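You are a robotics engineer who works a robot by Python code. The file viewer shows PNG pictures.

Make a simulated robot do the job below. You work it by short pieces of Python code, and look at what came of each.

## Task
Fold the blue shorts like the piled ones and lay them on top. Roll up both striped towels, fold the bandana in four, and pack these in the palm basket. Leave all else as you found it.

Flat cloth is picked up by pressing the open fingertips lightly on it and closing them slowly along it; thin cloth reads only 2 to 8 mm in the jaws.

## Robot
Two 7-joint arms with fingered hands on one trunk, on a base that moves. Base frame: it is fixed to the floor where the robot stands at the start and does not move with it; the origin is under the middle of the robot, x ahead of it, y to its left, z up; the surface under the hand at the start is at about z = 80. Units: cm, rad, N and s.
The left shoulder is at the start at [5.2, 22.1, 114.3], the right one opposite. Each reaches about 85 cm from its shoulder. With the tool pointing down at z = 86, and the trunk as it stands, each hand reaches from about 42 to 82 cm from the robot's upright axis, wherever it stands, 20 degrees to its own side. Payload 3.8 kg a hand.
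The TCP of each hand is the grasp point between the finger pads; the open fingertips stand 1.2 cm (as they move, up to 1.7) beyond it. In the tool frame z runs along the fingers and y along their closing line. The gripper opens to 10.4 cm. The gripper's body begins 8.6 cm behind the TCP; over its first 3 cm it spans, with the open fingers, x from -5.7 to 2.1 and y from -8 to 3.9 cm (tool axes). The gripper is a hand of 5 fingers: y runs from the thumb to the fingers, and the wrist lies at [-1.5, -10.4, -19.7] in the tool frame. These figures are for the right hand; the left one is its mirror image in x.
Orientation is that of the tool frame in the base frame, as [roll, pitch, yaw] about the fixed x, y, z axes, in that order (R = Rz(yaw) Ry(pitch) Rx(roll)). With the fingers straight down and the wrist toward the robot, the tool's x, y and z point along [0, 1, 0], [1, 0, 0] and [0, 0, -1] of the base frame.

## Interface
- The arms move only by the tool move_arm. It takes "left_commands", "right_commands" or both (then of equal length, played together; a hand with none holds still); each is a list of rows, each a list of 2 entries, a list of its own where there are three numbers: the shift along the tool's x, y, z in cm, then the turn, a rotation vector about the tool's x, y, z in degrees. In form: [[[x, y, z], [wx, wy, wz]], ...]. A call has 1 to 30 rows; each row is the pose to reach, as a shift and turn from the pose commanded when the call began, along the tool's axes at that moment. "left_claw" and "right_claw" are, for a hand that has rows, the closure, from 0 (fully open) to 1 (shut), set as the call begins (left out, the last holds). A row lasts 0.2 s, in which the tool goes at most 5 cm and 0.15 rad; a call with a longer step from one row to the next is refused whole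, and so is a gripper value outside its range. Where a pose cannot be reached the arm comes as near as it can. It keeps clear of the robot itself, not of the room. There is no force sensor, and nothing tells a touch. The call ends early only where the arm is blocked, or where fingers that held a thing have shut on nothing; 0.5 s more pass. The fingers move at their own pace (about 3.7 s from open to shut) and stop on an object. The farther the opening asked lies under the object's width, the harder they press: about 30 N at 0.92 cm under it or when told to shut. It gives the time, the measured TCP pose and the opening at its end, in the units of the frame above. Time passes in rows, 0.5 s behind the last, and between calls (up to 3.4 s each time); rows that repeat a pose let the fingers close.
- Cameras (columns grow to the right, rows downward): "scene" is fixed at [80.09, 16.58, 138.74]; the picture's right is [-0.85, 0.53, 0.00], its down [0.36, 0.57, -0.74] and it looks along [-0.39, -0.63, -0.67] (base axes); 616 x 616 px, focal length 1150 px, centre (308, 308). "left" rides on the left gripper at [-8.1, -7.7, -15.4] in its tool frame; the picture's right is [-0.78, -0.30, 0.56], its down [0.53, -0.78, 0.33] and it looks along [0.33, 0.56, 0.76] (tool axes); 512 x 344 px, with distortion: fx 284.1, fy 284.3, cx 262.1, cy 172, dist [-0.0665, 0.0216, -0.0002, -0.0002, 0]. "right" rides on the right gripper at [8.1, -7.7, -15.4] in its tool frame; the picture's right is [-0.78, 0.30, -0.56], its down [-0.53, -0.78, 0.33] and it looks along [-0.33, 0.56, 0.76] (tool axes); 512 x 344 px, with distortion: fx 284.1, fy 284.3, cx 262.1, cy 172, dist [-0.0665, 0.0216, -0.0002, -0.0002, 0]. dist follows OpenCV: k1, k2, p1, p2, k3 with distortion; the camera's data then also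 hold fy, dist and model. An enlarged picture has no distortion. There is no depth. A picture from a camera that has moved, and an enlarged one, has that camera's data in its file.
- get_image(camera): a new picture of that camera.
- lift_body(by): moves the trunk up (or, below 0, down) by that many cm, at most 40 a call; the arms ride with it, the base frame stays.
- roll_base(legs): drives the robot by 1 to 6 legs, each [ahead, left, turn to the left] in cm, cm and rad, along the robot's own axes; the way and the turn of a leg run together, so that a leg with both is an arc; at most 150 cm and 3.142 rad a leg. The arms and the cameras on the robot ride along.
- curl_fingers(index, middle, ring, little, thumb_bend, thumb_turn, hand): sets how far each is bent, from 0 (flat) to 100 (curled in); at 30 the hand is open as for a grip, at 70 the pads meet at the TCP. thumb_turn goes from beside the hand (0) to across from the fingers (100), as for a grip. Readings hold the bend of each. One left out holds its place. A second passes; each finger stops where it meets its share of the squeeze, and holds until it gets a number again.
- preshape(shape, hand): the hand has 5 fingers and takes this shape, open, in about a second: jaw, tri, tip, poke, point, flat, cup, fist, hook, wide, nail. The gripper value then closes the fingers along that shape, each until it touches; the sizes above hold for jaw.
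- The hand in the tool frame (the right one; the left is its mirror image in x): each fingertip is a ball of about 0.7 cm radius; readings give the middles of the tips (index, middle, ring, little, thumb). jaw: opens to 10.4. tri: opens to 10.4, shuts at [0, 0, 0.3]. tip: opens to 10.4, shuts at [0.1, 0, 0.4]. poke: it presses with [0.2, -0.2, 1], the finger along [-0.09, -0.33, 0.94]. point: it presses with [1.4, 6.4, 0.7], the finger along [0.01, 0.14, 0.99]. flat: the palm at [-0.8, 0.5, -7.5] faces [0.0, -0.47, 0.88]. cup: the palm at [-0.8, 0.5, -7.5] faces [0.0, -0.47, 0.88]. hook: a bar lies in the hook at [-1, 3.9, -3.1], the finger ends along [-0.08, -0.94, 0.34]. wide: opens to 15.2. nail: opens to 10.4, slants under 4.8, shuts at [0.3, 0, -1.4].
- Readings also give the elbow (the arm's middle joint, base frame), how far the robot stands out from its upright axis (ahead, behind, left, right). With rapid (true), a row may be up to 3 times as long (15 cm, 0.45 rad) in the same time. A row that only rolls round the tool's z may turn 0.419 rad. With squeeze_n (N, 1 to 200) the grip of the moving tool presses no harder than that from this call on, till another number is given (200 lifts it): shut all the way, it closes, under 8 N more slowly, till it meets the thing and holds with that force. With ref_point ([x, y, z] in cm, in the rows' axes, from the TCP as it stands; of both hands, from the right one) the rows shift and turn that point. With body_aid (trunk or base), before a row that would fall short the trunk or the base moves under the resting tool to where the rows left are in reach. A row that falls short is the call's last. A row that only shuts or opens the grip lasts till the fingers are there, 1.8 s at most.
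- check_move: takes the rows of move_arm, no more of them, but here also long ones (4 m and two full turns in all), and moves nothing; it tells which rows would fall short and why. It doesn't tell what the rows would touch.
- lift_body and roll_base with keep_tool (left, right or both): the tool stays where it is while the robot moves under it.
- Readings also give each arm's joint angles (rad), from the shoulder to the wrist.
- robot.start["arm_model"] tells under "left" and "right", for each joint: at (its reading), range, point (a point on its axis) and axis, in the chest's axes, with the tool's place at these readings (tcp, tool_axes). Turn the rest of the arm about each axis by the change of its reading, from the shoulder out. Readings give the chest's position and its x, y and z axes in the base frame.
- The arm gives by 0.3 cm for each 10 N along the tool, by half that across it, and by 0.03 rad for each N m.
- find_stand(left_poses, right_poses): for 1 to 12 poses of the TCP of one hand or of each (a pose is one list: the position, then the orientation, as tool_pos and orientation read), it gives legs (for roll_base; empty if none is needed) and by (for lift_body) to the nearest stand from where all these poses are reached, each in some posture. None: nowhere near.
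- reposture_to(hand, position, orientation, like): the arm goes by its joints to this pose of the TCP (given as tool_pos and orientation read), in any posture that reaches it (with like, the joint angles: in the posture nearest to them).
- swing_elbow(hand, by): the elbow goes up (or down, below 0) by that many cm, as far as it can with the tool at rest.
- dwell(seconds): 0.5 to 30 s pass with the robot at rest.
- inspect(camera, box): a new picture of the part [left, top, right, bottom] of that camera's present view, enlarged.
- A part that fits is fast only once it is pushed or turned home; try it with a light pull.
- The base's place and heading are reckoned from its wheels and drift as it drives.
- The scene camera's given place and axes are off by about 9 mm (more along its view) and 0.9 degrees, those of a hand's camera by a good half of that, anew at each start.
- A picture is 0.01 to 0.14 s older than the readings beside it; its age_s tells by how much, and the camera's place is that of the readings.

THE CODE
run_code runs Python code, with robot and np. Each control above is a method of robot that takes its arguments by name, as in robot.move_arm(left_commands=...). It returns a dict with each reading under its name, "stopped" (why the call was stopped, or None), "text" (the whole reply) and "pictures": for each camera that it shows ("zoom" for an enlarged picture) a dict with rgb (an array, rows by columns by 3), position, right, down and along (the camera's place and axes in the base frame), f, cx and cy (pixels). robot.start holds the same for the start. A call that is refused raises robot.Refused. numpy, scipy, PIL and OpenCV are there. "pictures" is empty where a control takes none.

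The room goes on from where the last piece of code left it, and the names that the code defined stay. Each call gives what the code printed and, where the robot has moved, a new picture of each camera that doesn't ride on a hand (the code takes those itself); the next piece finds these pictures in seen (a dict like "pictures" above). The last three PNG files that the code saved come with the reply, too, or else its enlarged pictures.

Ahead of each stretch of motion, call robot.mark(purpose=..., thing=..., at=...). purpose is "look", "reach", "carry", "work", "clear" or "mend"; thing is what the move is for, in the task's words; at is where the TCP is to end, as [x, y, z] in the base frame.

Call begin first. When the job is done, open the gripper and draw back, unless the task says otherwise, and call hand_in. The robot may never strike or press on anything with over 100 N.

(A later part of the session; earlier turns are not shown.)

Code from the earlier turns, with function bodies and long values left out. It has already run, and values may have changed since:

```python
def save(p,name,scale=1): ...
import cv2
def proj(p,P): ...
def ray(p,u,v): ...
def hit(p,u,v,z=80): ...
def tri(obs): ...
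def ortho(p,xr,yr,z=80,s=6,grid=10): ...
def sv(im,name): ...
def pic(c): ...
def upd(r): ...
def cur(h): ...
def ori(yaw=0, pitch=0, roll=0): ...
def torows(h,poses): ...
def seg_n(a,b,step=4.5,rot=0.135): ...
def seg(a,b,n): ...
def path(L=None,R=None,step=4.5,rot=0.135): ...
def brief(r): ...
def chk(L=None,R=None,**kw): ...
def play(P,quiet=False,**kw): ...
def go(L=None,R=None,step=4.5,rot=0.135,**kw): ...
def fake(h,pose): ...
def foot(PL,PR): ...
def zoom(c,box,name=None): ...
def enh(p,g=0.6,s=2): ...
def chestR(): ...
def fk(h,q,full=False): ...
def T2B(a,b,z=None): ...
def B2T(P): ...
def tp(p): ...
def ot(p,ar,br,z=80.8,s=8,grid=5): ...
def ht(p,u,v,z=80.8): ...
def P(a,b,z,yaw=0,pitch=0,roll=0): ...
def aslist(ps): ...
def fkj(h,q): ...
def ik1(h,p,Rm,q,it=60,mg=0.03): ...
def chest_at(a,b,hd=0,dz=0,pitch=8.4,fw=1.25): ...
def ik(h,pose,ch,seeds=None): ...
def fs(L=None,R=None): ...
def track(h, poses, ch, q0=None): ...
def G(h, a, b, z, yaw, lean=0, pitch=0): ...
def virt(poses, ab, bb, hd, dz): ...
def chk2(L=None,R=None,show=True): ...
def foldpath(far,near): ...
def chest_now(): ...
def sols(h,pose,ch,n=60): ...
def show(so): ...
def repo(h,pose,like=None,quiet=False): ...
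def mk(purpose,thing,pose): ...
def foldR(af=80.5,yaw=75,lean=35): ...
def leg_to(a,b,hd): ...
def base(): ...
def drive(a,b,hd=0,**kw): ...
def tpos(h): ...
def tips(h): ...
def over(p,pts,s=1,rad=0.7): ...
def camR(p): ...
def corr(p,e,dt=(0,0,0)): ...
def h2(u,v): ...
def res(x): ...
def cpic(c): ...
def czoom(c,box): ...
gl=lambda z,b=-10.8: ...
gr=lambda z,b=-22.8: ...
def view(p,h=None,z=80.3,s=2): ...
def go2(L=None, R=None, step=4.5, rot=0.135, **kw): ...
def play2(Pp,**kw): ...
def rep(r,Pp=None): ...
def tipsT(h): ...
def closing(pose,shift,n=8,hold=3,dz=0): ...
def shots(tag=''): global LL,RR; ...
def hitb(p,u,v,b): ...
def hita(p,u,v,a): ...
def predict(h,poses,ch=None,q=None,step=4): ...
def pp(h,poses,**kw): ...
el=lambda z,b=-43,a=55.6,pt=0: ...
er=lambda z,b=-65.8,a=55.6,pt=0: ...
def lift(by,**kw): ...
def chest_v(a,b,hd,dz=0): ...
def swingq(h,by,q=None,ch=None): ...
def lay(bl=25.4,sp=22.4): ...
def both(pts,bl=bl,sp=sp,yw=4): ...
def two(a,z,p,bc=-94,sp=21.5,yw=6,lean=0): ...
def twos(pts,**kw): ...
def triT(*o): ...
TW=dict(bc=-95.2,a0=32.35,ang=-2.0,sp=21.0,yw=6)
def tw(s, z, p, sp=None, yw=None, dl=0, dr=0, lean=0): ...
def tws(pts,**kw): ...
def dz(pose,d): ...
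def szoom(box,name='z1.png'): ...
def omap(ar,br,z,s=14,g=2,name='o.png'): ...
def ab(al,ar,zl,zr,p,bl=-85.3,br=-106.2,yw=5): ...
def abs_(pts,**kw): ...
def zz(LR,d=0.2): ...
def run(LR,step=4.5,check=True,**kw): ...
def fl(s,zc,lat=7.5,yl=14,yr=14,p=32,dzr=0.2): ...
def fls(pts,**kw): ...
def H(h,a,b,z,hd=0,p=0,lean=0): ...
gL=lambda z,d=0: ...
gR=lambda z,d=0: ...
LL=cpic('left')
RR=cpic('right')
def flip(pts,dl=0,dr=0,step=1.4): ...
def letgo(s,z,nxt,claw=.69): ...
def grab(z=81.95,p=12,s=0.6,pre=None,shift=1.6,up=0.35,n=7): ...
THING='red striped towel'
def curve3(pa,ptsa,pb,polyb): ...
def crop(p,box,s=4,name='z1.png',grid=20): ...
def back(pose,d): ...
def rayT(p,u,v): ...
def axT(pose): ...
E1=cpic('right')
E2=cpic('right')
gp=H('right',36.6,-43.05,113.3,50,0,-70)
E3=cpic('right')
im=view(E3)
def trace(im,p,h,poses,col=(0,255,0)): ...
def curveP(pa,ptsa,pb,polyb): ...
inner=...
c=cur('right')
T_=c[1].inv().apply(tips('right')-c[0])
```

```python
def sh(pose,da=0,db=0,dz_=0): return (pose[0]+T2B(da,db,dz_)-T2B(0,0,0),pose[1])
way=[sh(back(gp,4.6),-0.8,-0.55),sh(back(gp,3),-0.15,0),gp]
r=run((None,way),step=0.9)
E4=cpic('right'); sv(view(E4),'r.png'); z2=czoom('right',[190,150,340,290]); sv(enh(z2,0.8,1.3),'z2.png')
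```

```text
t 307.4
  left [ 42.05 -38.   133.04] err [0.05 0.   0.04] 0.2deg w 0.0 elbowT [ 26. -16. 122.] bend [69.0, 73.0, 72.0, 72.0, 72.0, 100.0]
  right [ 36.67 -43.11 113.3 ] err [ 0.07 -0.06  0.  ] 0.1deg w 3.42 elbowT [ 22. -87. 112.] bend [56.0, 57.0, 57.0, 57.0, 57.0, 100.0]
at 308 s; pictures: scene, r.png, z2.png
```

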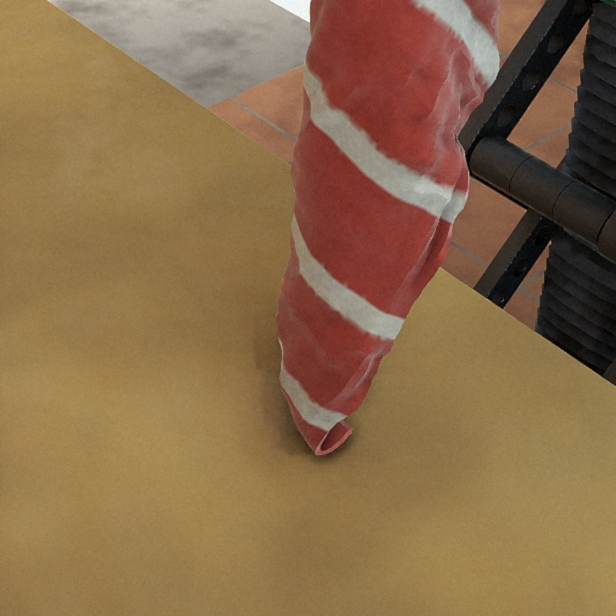

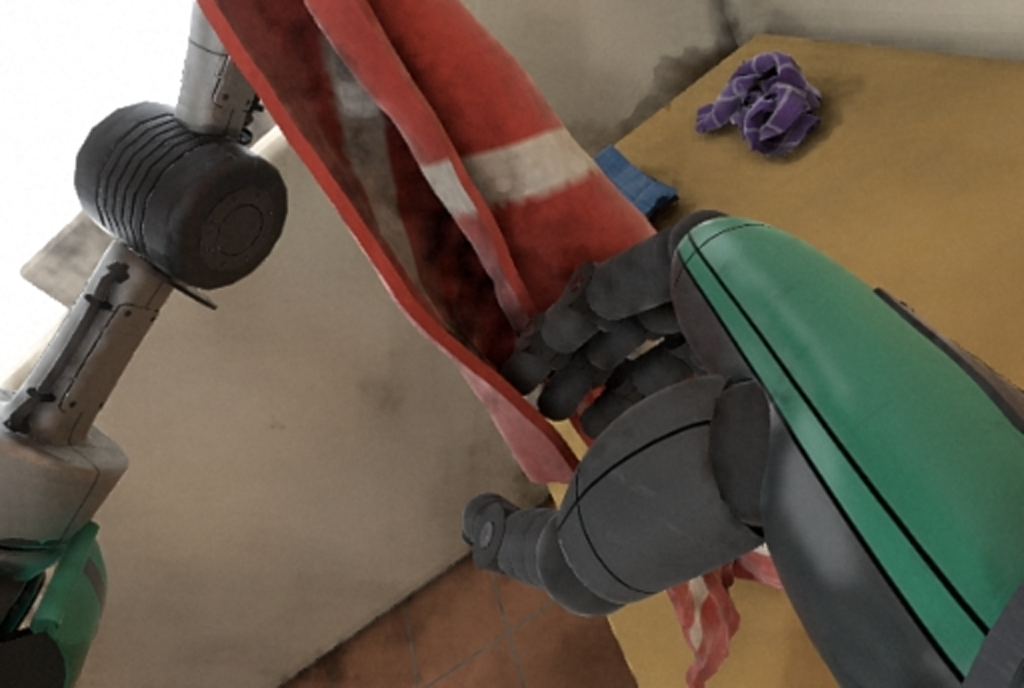

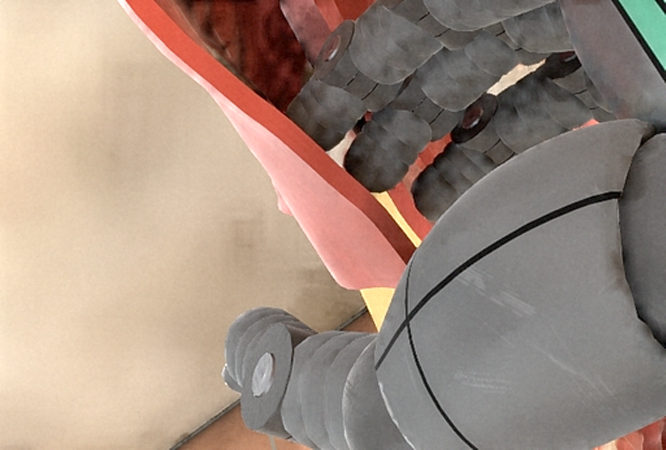

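```python
rows=[(gp[0]+gp[1].apply([0,0.8*min(1,(i+1)/5),0.6*min(1,(i+1)/3)]),gp[1]) for i in range(7)]
r=play2({'right':rows},right_claw=1)
E5=cpic('right'); sv(view(E5),'r.png'); z2=czoom('right',[190,150,340,290]); sv(enh(z2,0.8,1.3),'z2.png')
```

```text
t 312.8
  left [ 42.06 -38.   133.03] err [0.06 0.   0.03] 0.2deg w 0.0 elbowT [ 26. -16. 122.] bend [69.0, 73.0, 72.0, 72.0, 72.0, 100.0]
  right [ 36.75 -42.14 113.14] err [ 0.07 -0.06  0.05] 0.1deg w 0.0 elbowT [ 23. -86. 112.] bend [69.0, 71.0, 71.0, 72.0, 70.0, 100.0]
at 314 s; pictures: scene, r.png, z2.png
```

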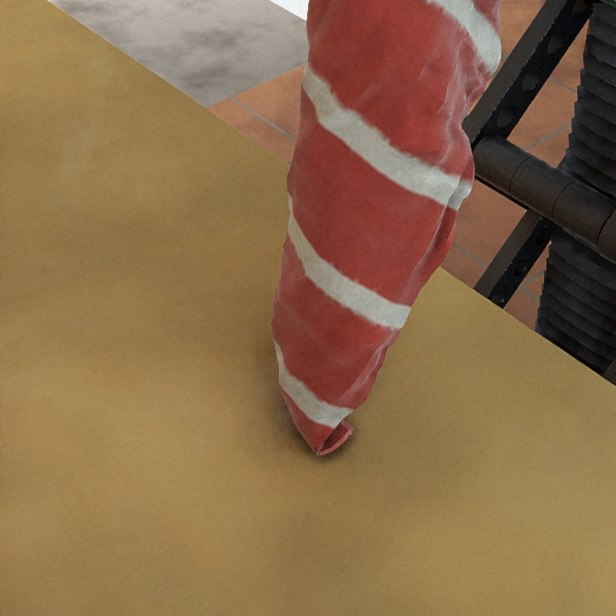

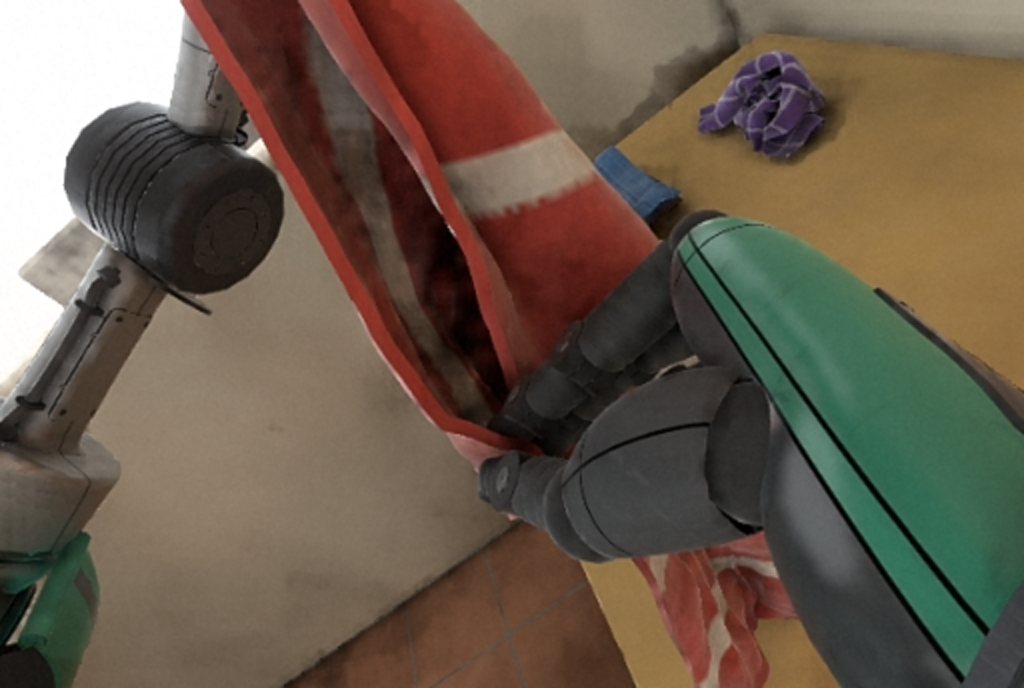

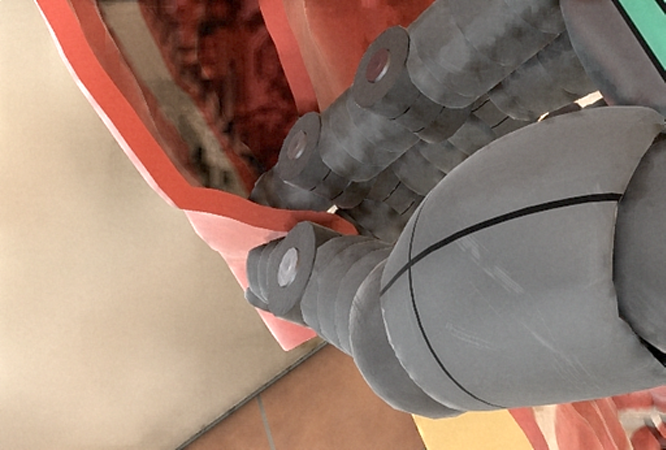

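```python
Lw=[H('left',43,-37.5,133,-85,42),H('left',45,-37.5,133.5,-50,42),H('left',48,-37.7,134,-18,42)]
Rw=[H('right',39,-51.5,118,42,12,-52),H('right',43,-57,126.5,30,26,-27),H('right',48,-58.9,134,18,42,0)]
pp('left',Lw);pp('right',Rw)
mk('work',THING,Rw[-1])
r=run((Lw,Rw),step=3)
shots()
```

```text
left [([21, -6, 119], True), ([15, -1, 121], True), ([17, -4, 125], True)] q [ 2.09  0.94 -1.22  1.99  1.05 -1.13  0.9 ]
right [([17, -92, 115], True), ([14, -95, 120], True), ([16, -92, 125], True)] q [ 2.1   0.95 -1.24  1.98  1.08 -1.08  0.88]
t 317.7
  left [ 48.07 -37.66 134.03] err [0.07 0.04 0.03] 0.3deg w 0.0 elbowT [ 17.  -4. 125.] bend [67.0, 73.0, 72.0, 72.0, 72.0, 100.0]
  right [ 48.02 -59.03 133.99] err [ 0.02 -0.13 -0.01] 0.3deg w 0.0 elbowT [ 16. -92. 125.] bend [70.0, 71.0, 72.0, 72.0, 70.0, 100.0]
at 318 s; pictures: scene, l.png, r.png
```

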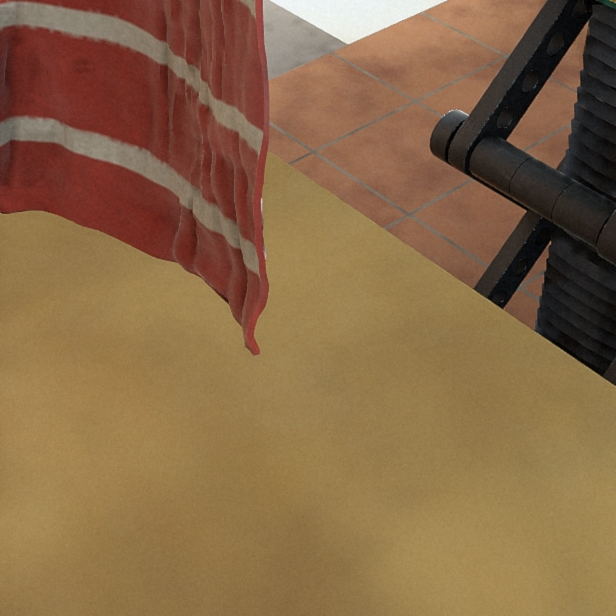

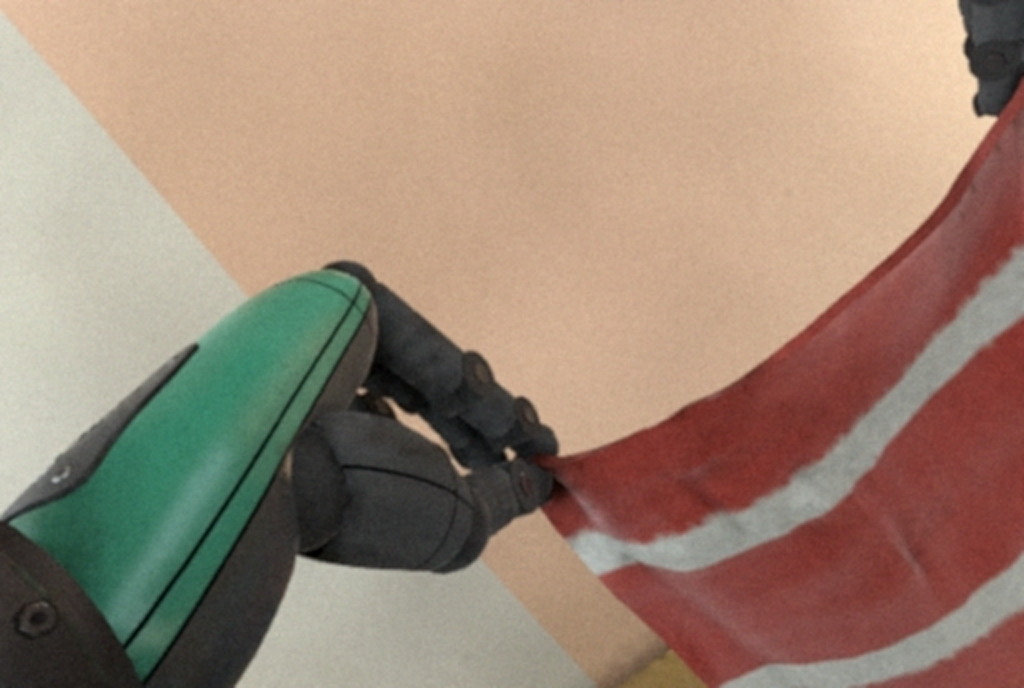

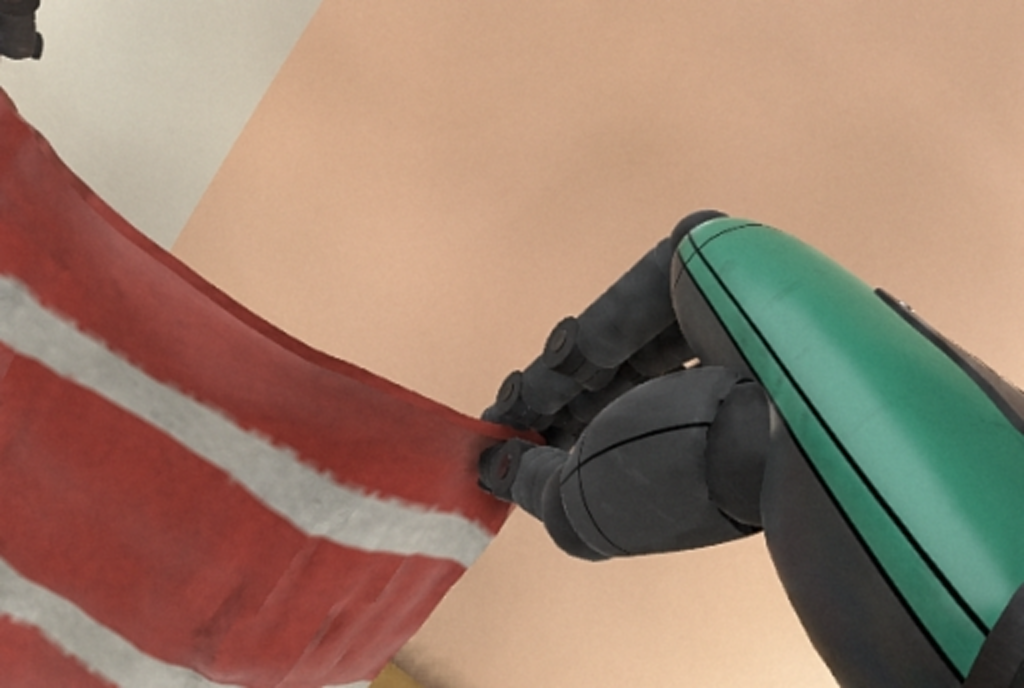

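```python
shots()
print(tpos('left'),tpos('right'))
# sag: distance of the edge from the chord, seen from both cameras
for p,pts in((LL,[(600,450),(680,410),(760,365),(840,305),(900,245),(950,190),(1000,115)]),(RR,[(10,100),(60,160),(130,225),(200,278),(280,333),(360,368),(440,405)])):
    print([hita(p,*h2(u,v),49.5).tolist() for u,v in pts])
```

```text
[ 48.07 -37.66 134.03] [ 48.02 -59.03 133.99]
[[49.5, -40.0, 132.3], [49.5, -43.2, 131.6], [49.5, -46.5, 131.0], [49.5, -50.2, 131.0], [49.5, -53.3, 131.3], [49.5, -56.0, 131.8], [49.5, -59.0, 132.9]]
[[49.5, -37.8, 132.2], [49.5, -40.4, 131.6], [49.5, -43.7, 131.3], [49.5, -46.8, 131.3], [49.5, -50.2, 131.6], [49.5, -53.2, 132.4], [49.5, -56.1, 133.1]]
at 322 s; pictures: l.png, r.png
```

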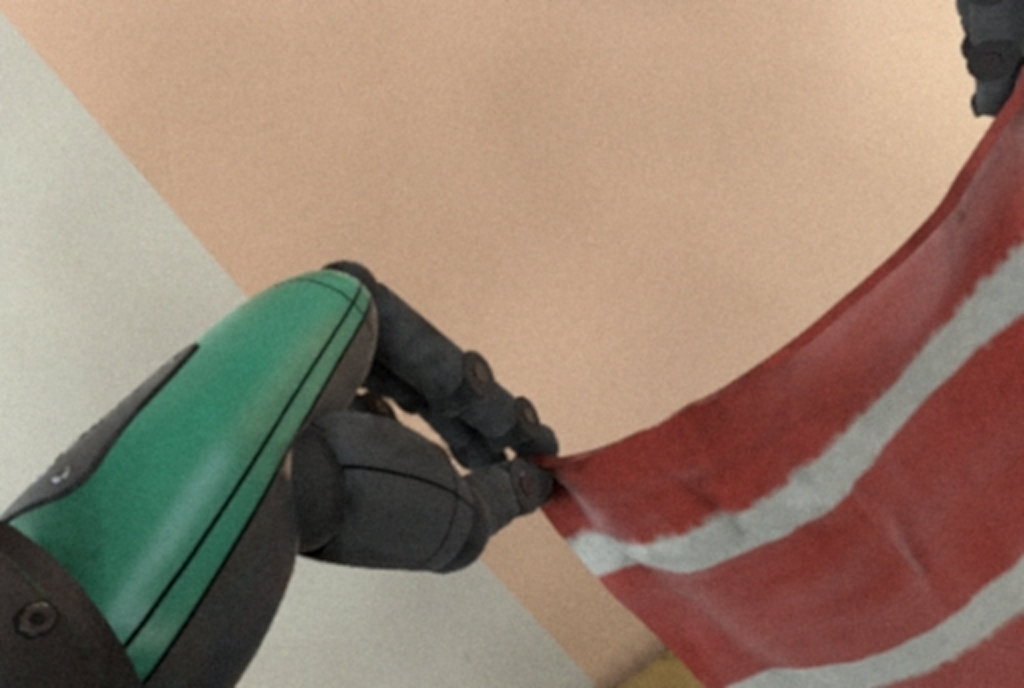

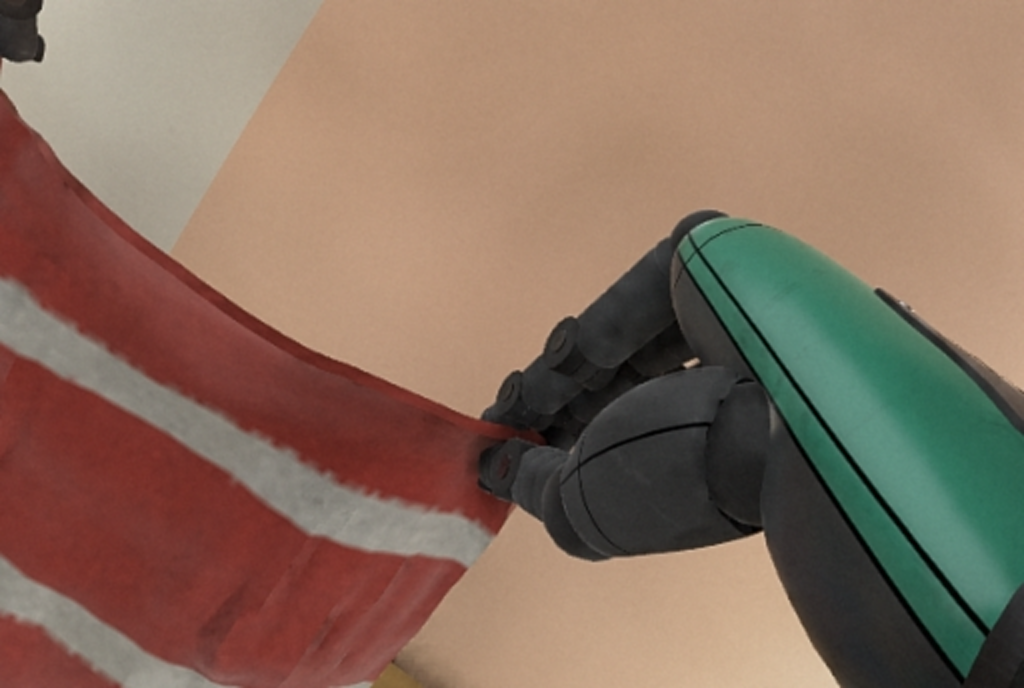

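```python
TW.update(a0=0,ang=0,bc=-48.3,sp=22.8,yw=8)
pts=[(62,134,50),(77,133.5,55),(73,127.5,52),(52,106,36),(39,93,20),(33,88.5,8)]
Ls,Rs=tws(pts)
chk2(Ls,Rs); pp('left',Ls); pp('right',Rs)
```

```text
left hand would fall short: row 6 (row 6: joint 4 at its end (1 is at the shoulder); short by 1.1 cm and 0.017 rad; the last pose is in reach with the trunk moved by 5.0 cm; with body_aid the robot looks for a place from which the rows are in reach) | right hand would fall short: row 6 (row 6: joint 4 at its end (1 is at the shoulder); short by 1.2 cm and 0.035 rad; the last pose is in reach with the trunk moved by 5
left [([23, -10, 125], True), ([27, -21, 125], True), ([26, -15, 122], True), ([19, -4, 115], True), ([16, -2, 112], True), ([16, -2, 110], False)] q [ 1.34  1.03 -1.64  2.48  0.39 -1.38  1.45]
right [([21, -86, 126], True), ([26, -74, 125], True), ([25, -81, 122], True), ([18, -92, 116], True), ([14, -94, 112], True), ([15, -94, 112], False)] q [ 1.42  1.06 -1.72  2.48  0.41 -1.31  1.45]
at 323 s; pictures: scene
```

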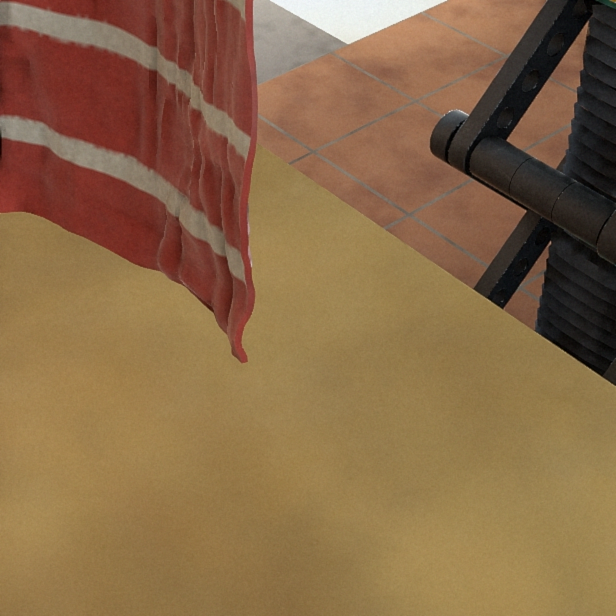

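```python
pts=[(62,134,50),(77,133.5,55),(71,128.8,52),(52,107.5,35),(39,93.5,13)]
Ls,Rs=tws(pts)
mk('work',THING,Ls[-1])
r=run((Ls,Rs),step=[3.5,2.8,2.2,3,3])
shots(); omap((26,90),(-68,-28),80.8,s=10,g=5)
```

```text
t 330.5
  left [ 39.02 -36.91  93.47] err [ 0.02 -0.01 -0.03] 0.1deg w 0.0 elbowT [ 17.  -2. 113.] bend [67.0, 72.0, 72.0, 72.0, 73.0, 100.0]
  right [ 38.94 -59.72  93.53] err [-0.06 -0.02  0.03] 0.2deg w 0.0 elbowT [ 15. -94. 113.] bend [68.0, 71.0, 72.0, 72.0, 71.0, 100.0]
at 331 s; pictures: scene, l.png, r.png, o.png
```

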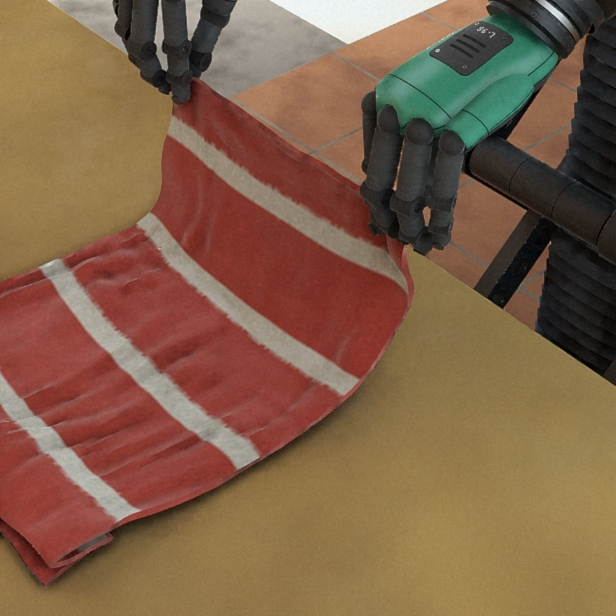

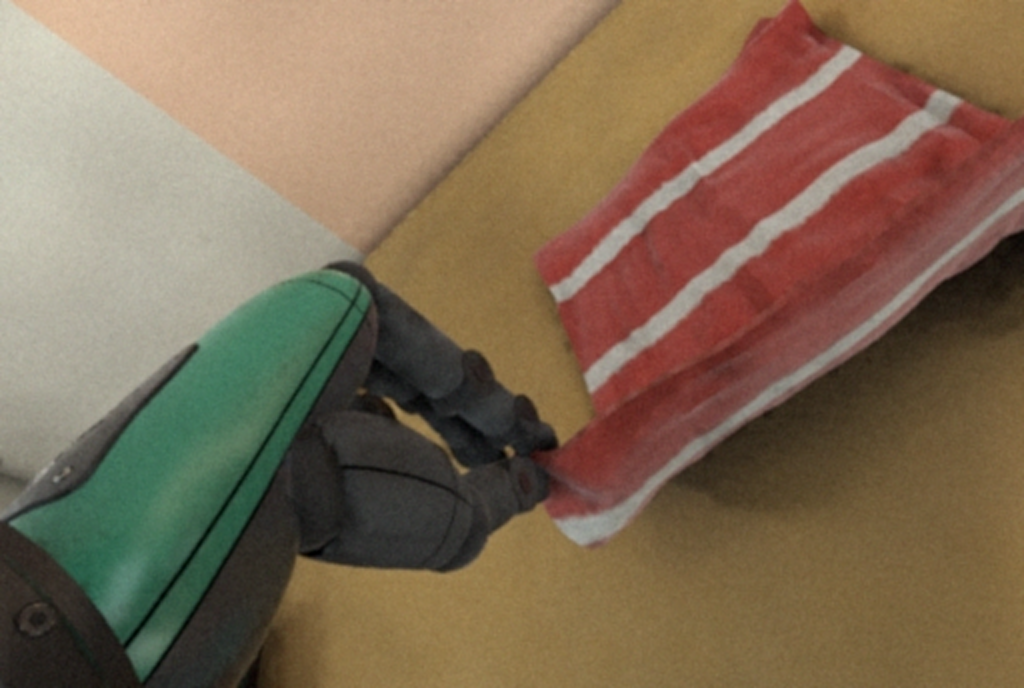

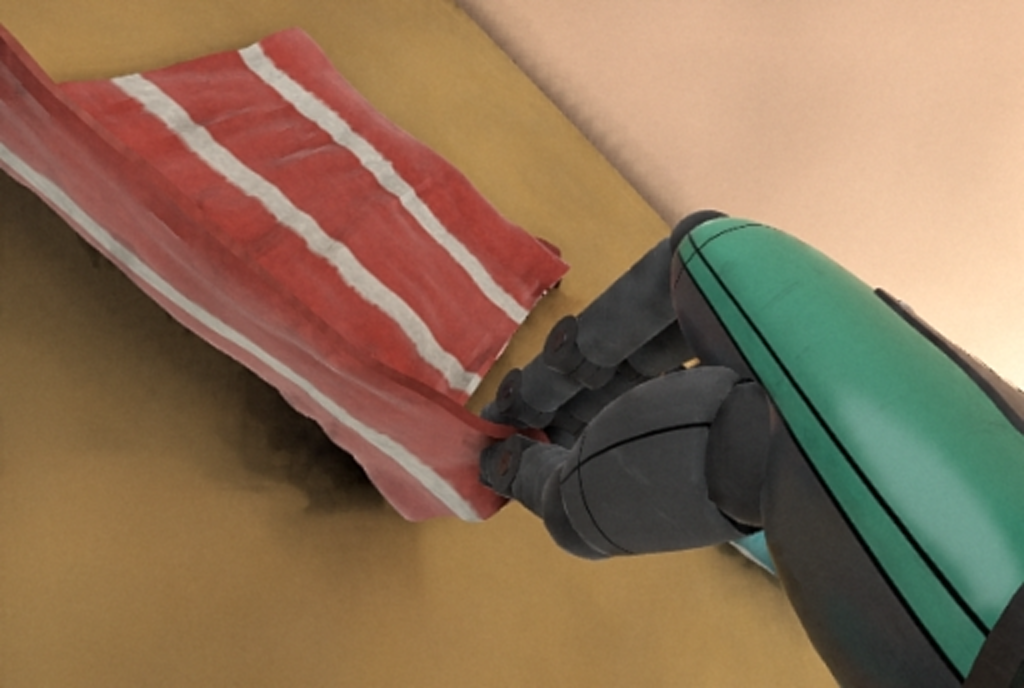

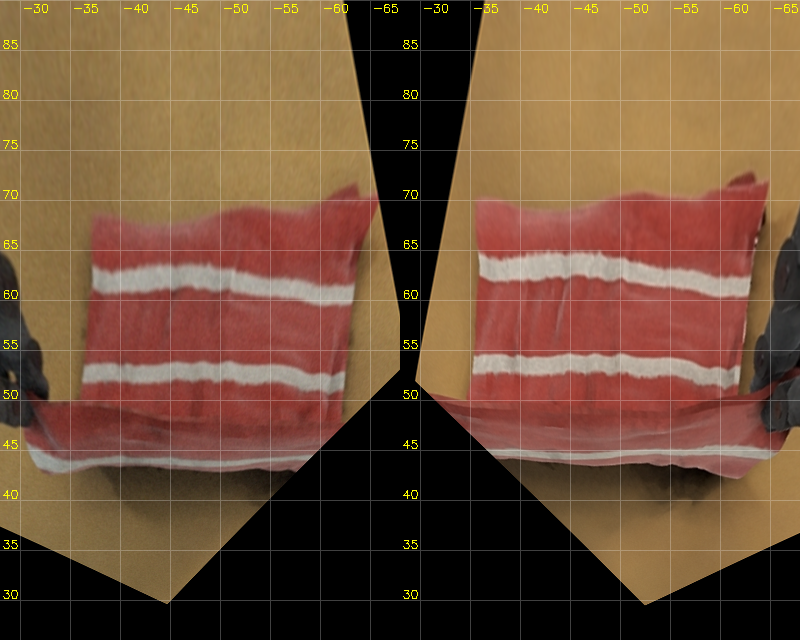

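```python
pts=[(50,108,34),(62,124,48),(68,134,53),(78,134.5,57)]
Ls,Rs=tws(pts)
mk('mend',THING,Ls[-1])
r=run((Ls,Rs),step=[4,3.5,2.5,1.4])
shots()
```

```text
t 336.7
  left [ 77.96 -36.89 134.59] err [-0.04  0.01  0.09] 0.2deg w 0.0 elbowT [ 27. -23. 125.] bend [67.0, 72.0, 72.0, 72.0, 73.0, 100.0]
  right [ 78.06 -59.74 134.53] err [ 0.06 -0.04  0.03] 0.1deg w 0.0 elbowT [ 27. -72. 125.] bend [69.0, 71.0, 72.0, 72.0, 71.0, 100.0]
at 337 s; pictures: scene, l.png, r.png
```

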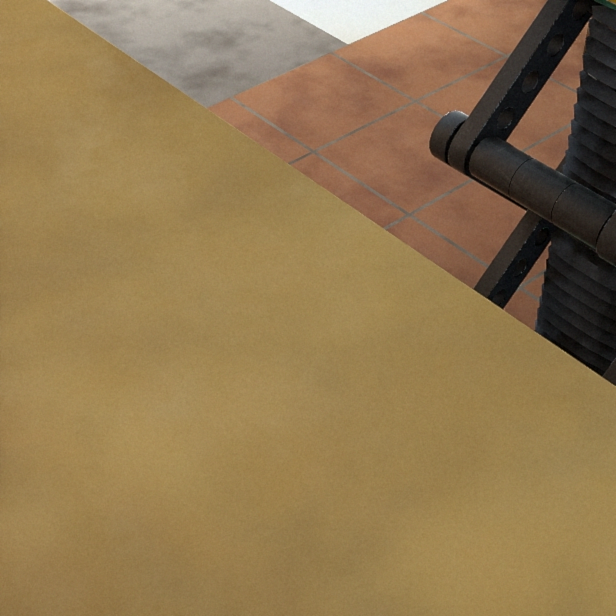

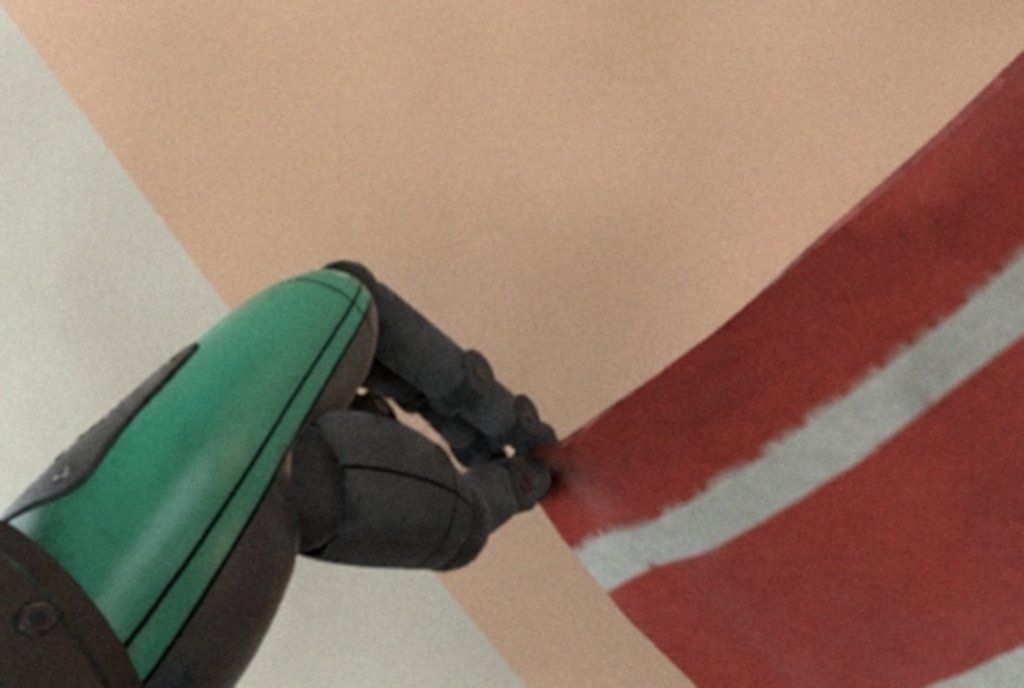

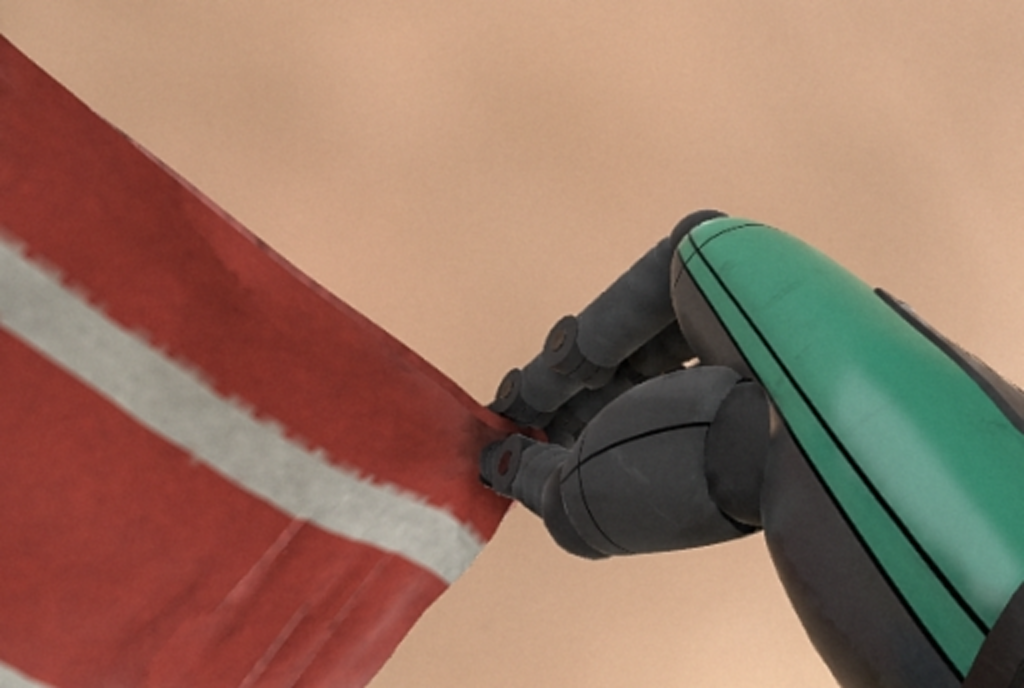

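```python
pts=[(76,131.5,56),(72,129,53),(62,120,42),(50,107.5,22),(42,99.5,10)]
Ls,Rs=tws(pts,sp=22.5)
mk('work',THING,Ls[-1])
r=run((Ls,Rs),step=[1.0,1.3,2,2.8,2.8])
shots(); omap((26,90),(-68,-28),80.8,s=10,g=5)
```

```text
t 343.6
  left [ 42.01 -37.11  99.58] err [ 0.01 -0.06  0.08] 0.3deg w 0.0 elbowT [ 18.  -3. 116.] bend [66.0, 72.0, 72.0, 72.0, 73.0, 100.0]
  right [ 42.05 -59.61  99.51] err [ 0.05 -0.06  0.01] 0.2deg w 0.0 elbowT [ 16. -93. 116.] bend [68.0, 71.0, 72.0, 72.0, 71.0, 100.0]
at 344 s; pictures: scene, l.png, r.png, o.png
```

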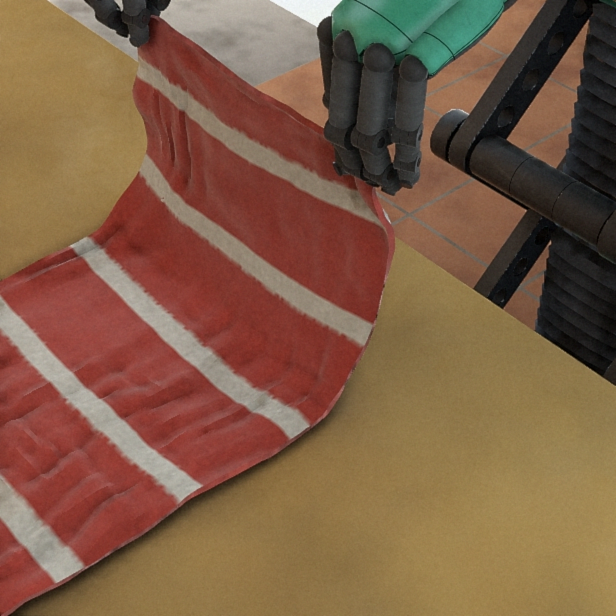

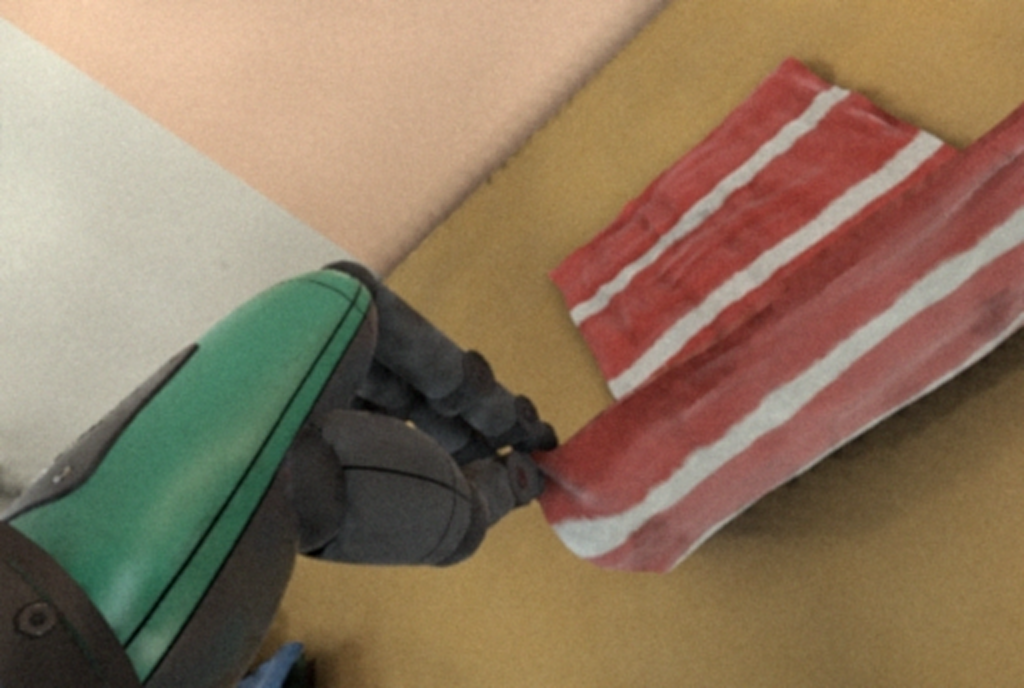

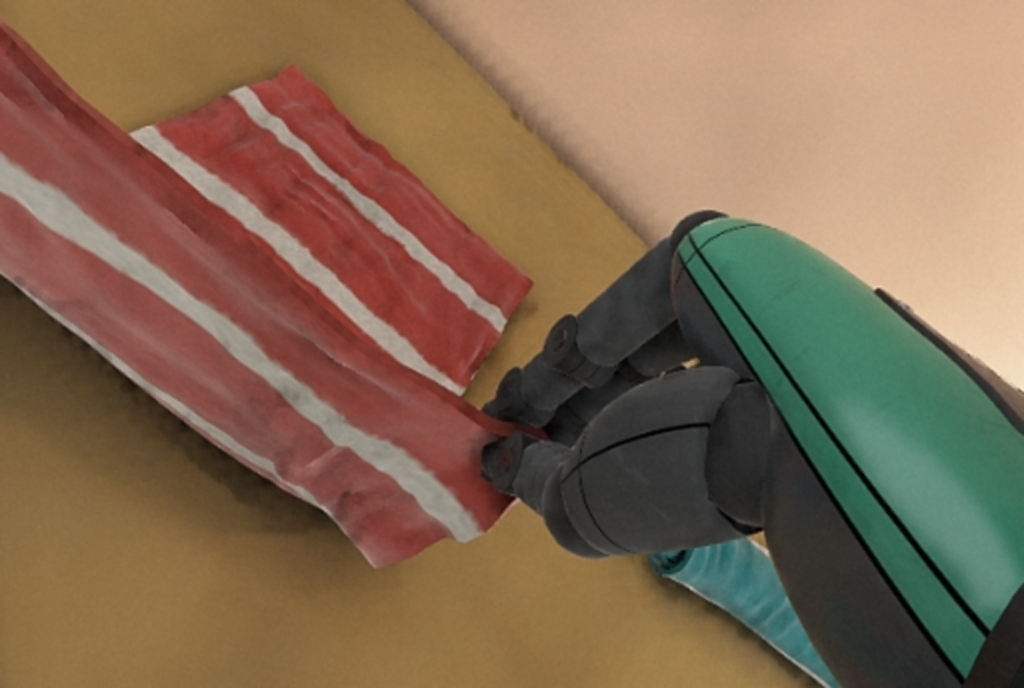

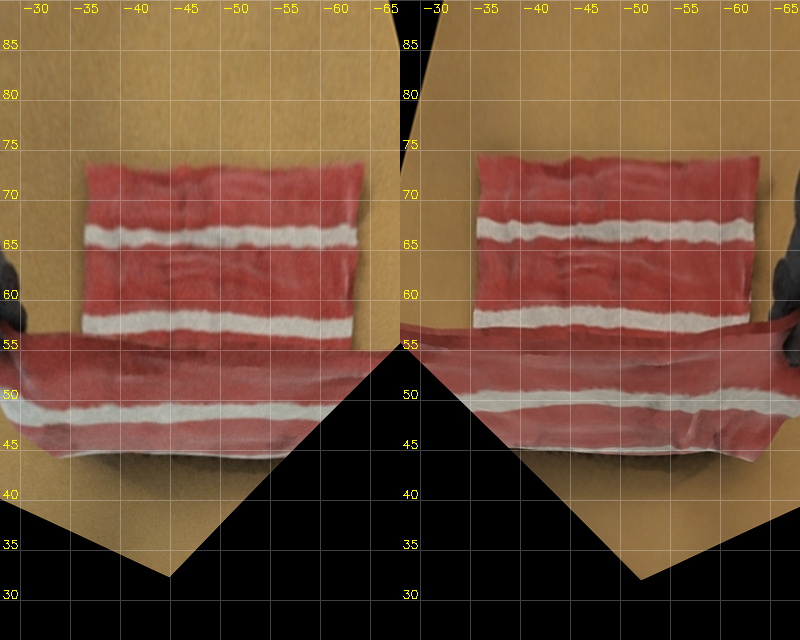

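```python
S=cpic('scene')
print('s4 left',ht(S,190,495,80.9),'s5 left',ht(S,68,575,80.9),'s3 left',ht(S,299,430,80.9),'s4 right',ht(S,0,302,80.9),'s3 right',ht(S,83,243,80.9))
print('edge',[ht(S,u,v,80.3).tolist() for u,v in [(616,385),(470,286),(50,0)]])
print('hand cams s4 left',ht(LL,*h2(614,390),80.9),ht(RR,*h2(140,128),80.9),'s5 left',ht(LL,*h2(574,318),80.9),ht(RR,*h2(238,89),80.9))
pts=[(37.5,93,-5),(34.5,87.5,-25),(35,84.6,-36),(36.2,83,-40)]
Ls,Rs=zz(tws(pts,sp=22.6)); chk2(Ls,Rs); pp('left',Ls);pp('right',Rs)
```

```text
s4 left [ 56.7 -35.3  80.9] s5 left [ 65.8 -35.1  80.9] s3 left [ 47.9 -35.   80.9] s4 right [ 56.6 -59.2  80.9] s3 right [ 48.1 -61.2  80.9]
edge [[27.8, -24.1, 80.3], [27.9, -38.0, 80.3], [28.0, -99.1, 80.3]]
hand cams s4 left [ 57.5 -36.4  80.9] [ 58.2 -35.3  80.9] s5 left [ 66.4 -36.6  80.9] [ 67.3 -35.7  80.9]
every row is in reach
left [([18, -3, 114], True), ([19, -5, 112], True), ([21, -7, 111], True), ([22, -8, 110], True)] q [ 1.42  0.76 -1.57  1.75  1.43 -1.38  0.9 ]
right [([17, -93, 115], True), ([18, -91, 113], True), ([20, -89, 112], True), ([21, -88, 111], True)] q [ 1.47  0.76 -1.63  1.74  1.47 -1.35  0.87]
at 345 s; pictures: scene
```

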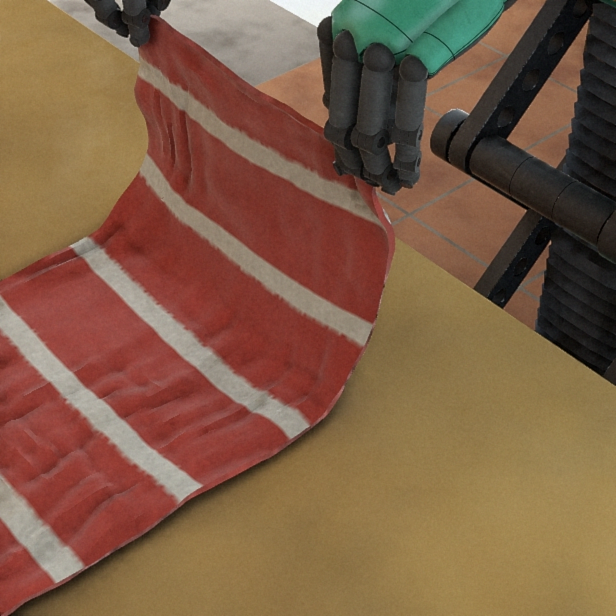

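```python
mk('work',THING,Ls[-1])
r=run((Ls,Rs),step=[2.8,2,1.4,1.0])
shots(); omap((26,60),(-68,-28),81.8,s=13,g=2); z=szoom([330,200,530,400])
```

```text
t 348.3
  left [ 36.22 -37.09  83.02] err [ 0.02 -0.09  0.02] 0.5deg w 0.0 elbowT [ 22.  -8. 110.] bend [66.0, 72.0, 72.0, 72.0, 73.0, 100.0]
  right [ 36.17 -59.6   83.25] err [-0.03 -0.    0.05] 0.3deg w 0.0 elbowT [ 21. -88. 111.] bend [66.0, 71.0, 72.0, 72.0, 72.0, 100.0]
at 348 s; pictures: scene, r.png, o.png, z1.png
```

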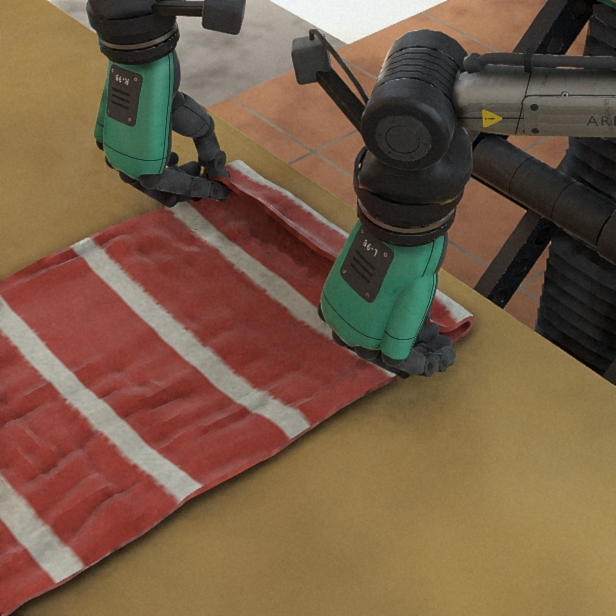

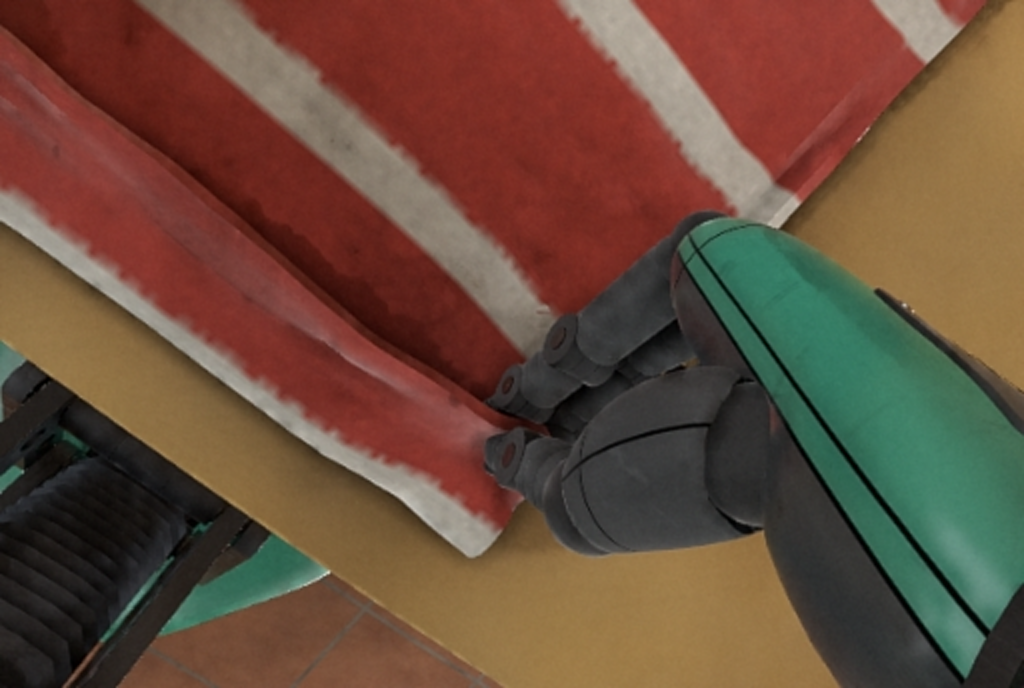

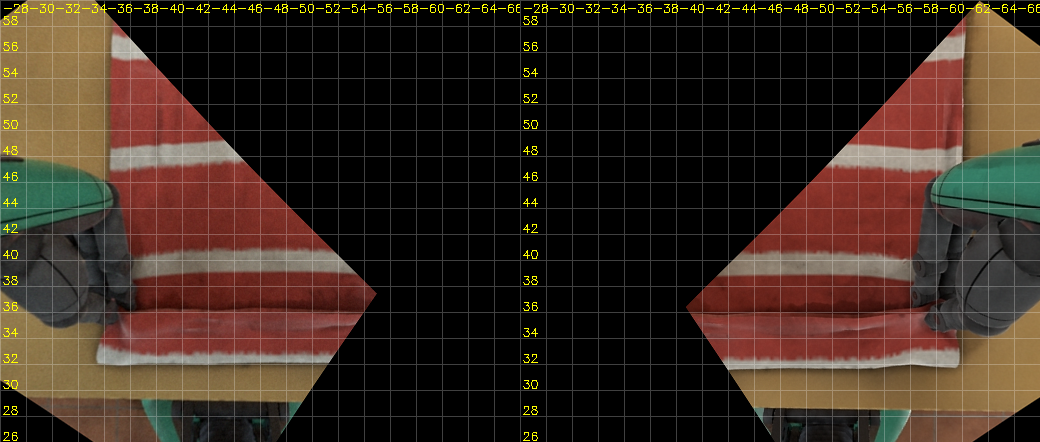

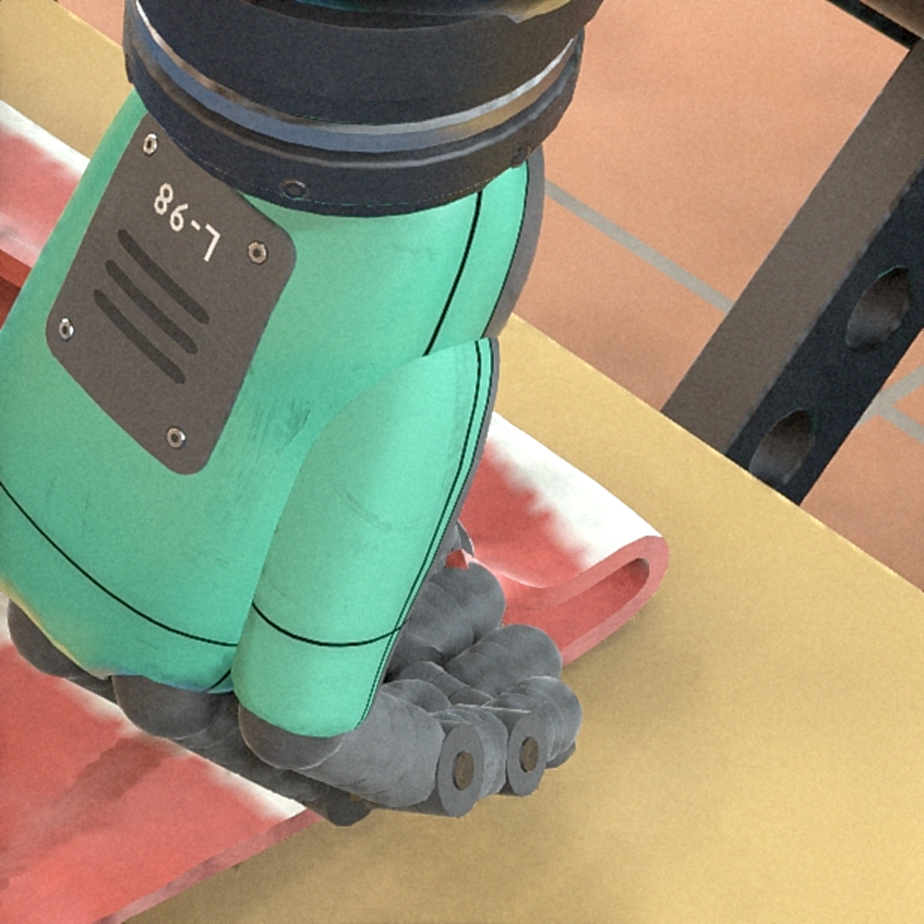

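```python
LR=zz(tws([(37.1,83.2,-33),(38.6,83.6,-25),(37.8,86.6,-12)],sp=22.6))
TW.update(bc=-48.7,sp=21.3,yw=5)
l,r_=tw(34,87.3,-2); LR=(LR[0]+[l],LR[1]+[dz(r_,0.2)])
mk('clear',THING,l)
r=run(LR,step=[.25,.8,1.6,2.0],left_claw=.68,right_claw=.68)
shots(); omap((26,60),(-68,-28),81.8,s=13,g=2); z=szoom([380,230,530,380])
```

```text
t 351.0
  left [ 33.98 -38.13  87.35] err [-0.02 -0.08  0.05] 0.3deg w 3.35 elbowT [ 18.  -4. 111.] bend [57.0, 57.0, 57.0, 57.0, 57.0, 100.0]
  right [ 33.97 -59.35  87.54] err [-0.03  0.    0.04] 0.2deg w 3.47 elbowT [ 16. -93. 113.] bend [57.0, 57.0, 57.0, 57.0, 57.0, 100.0]
at 351 s; pictures: scene, r.png, o.png, z1.png
```

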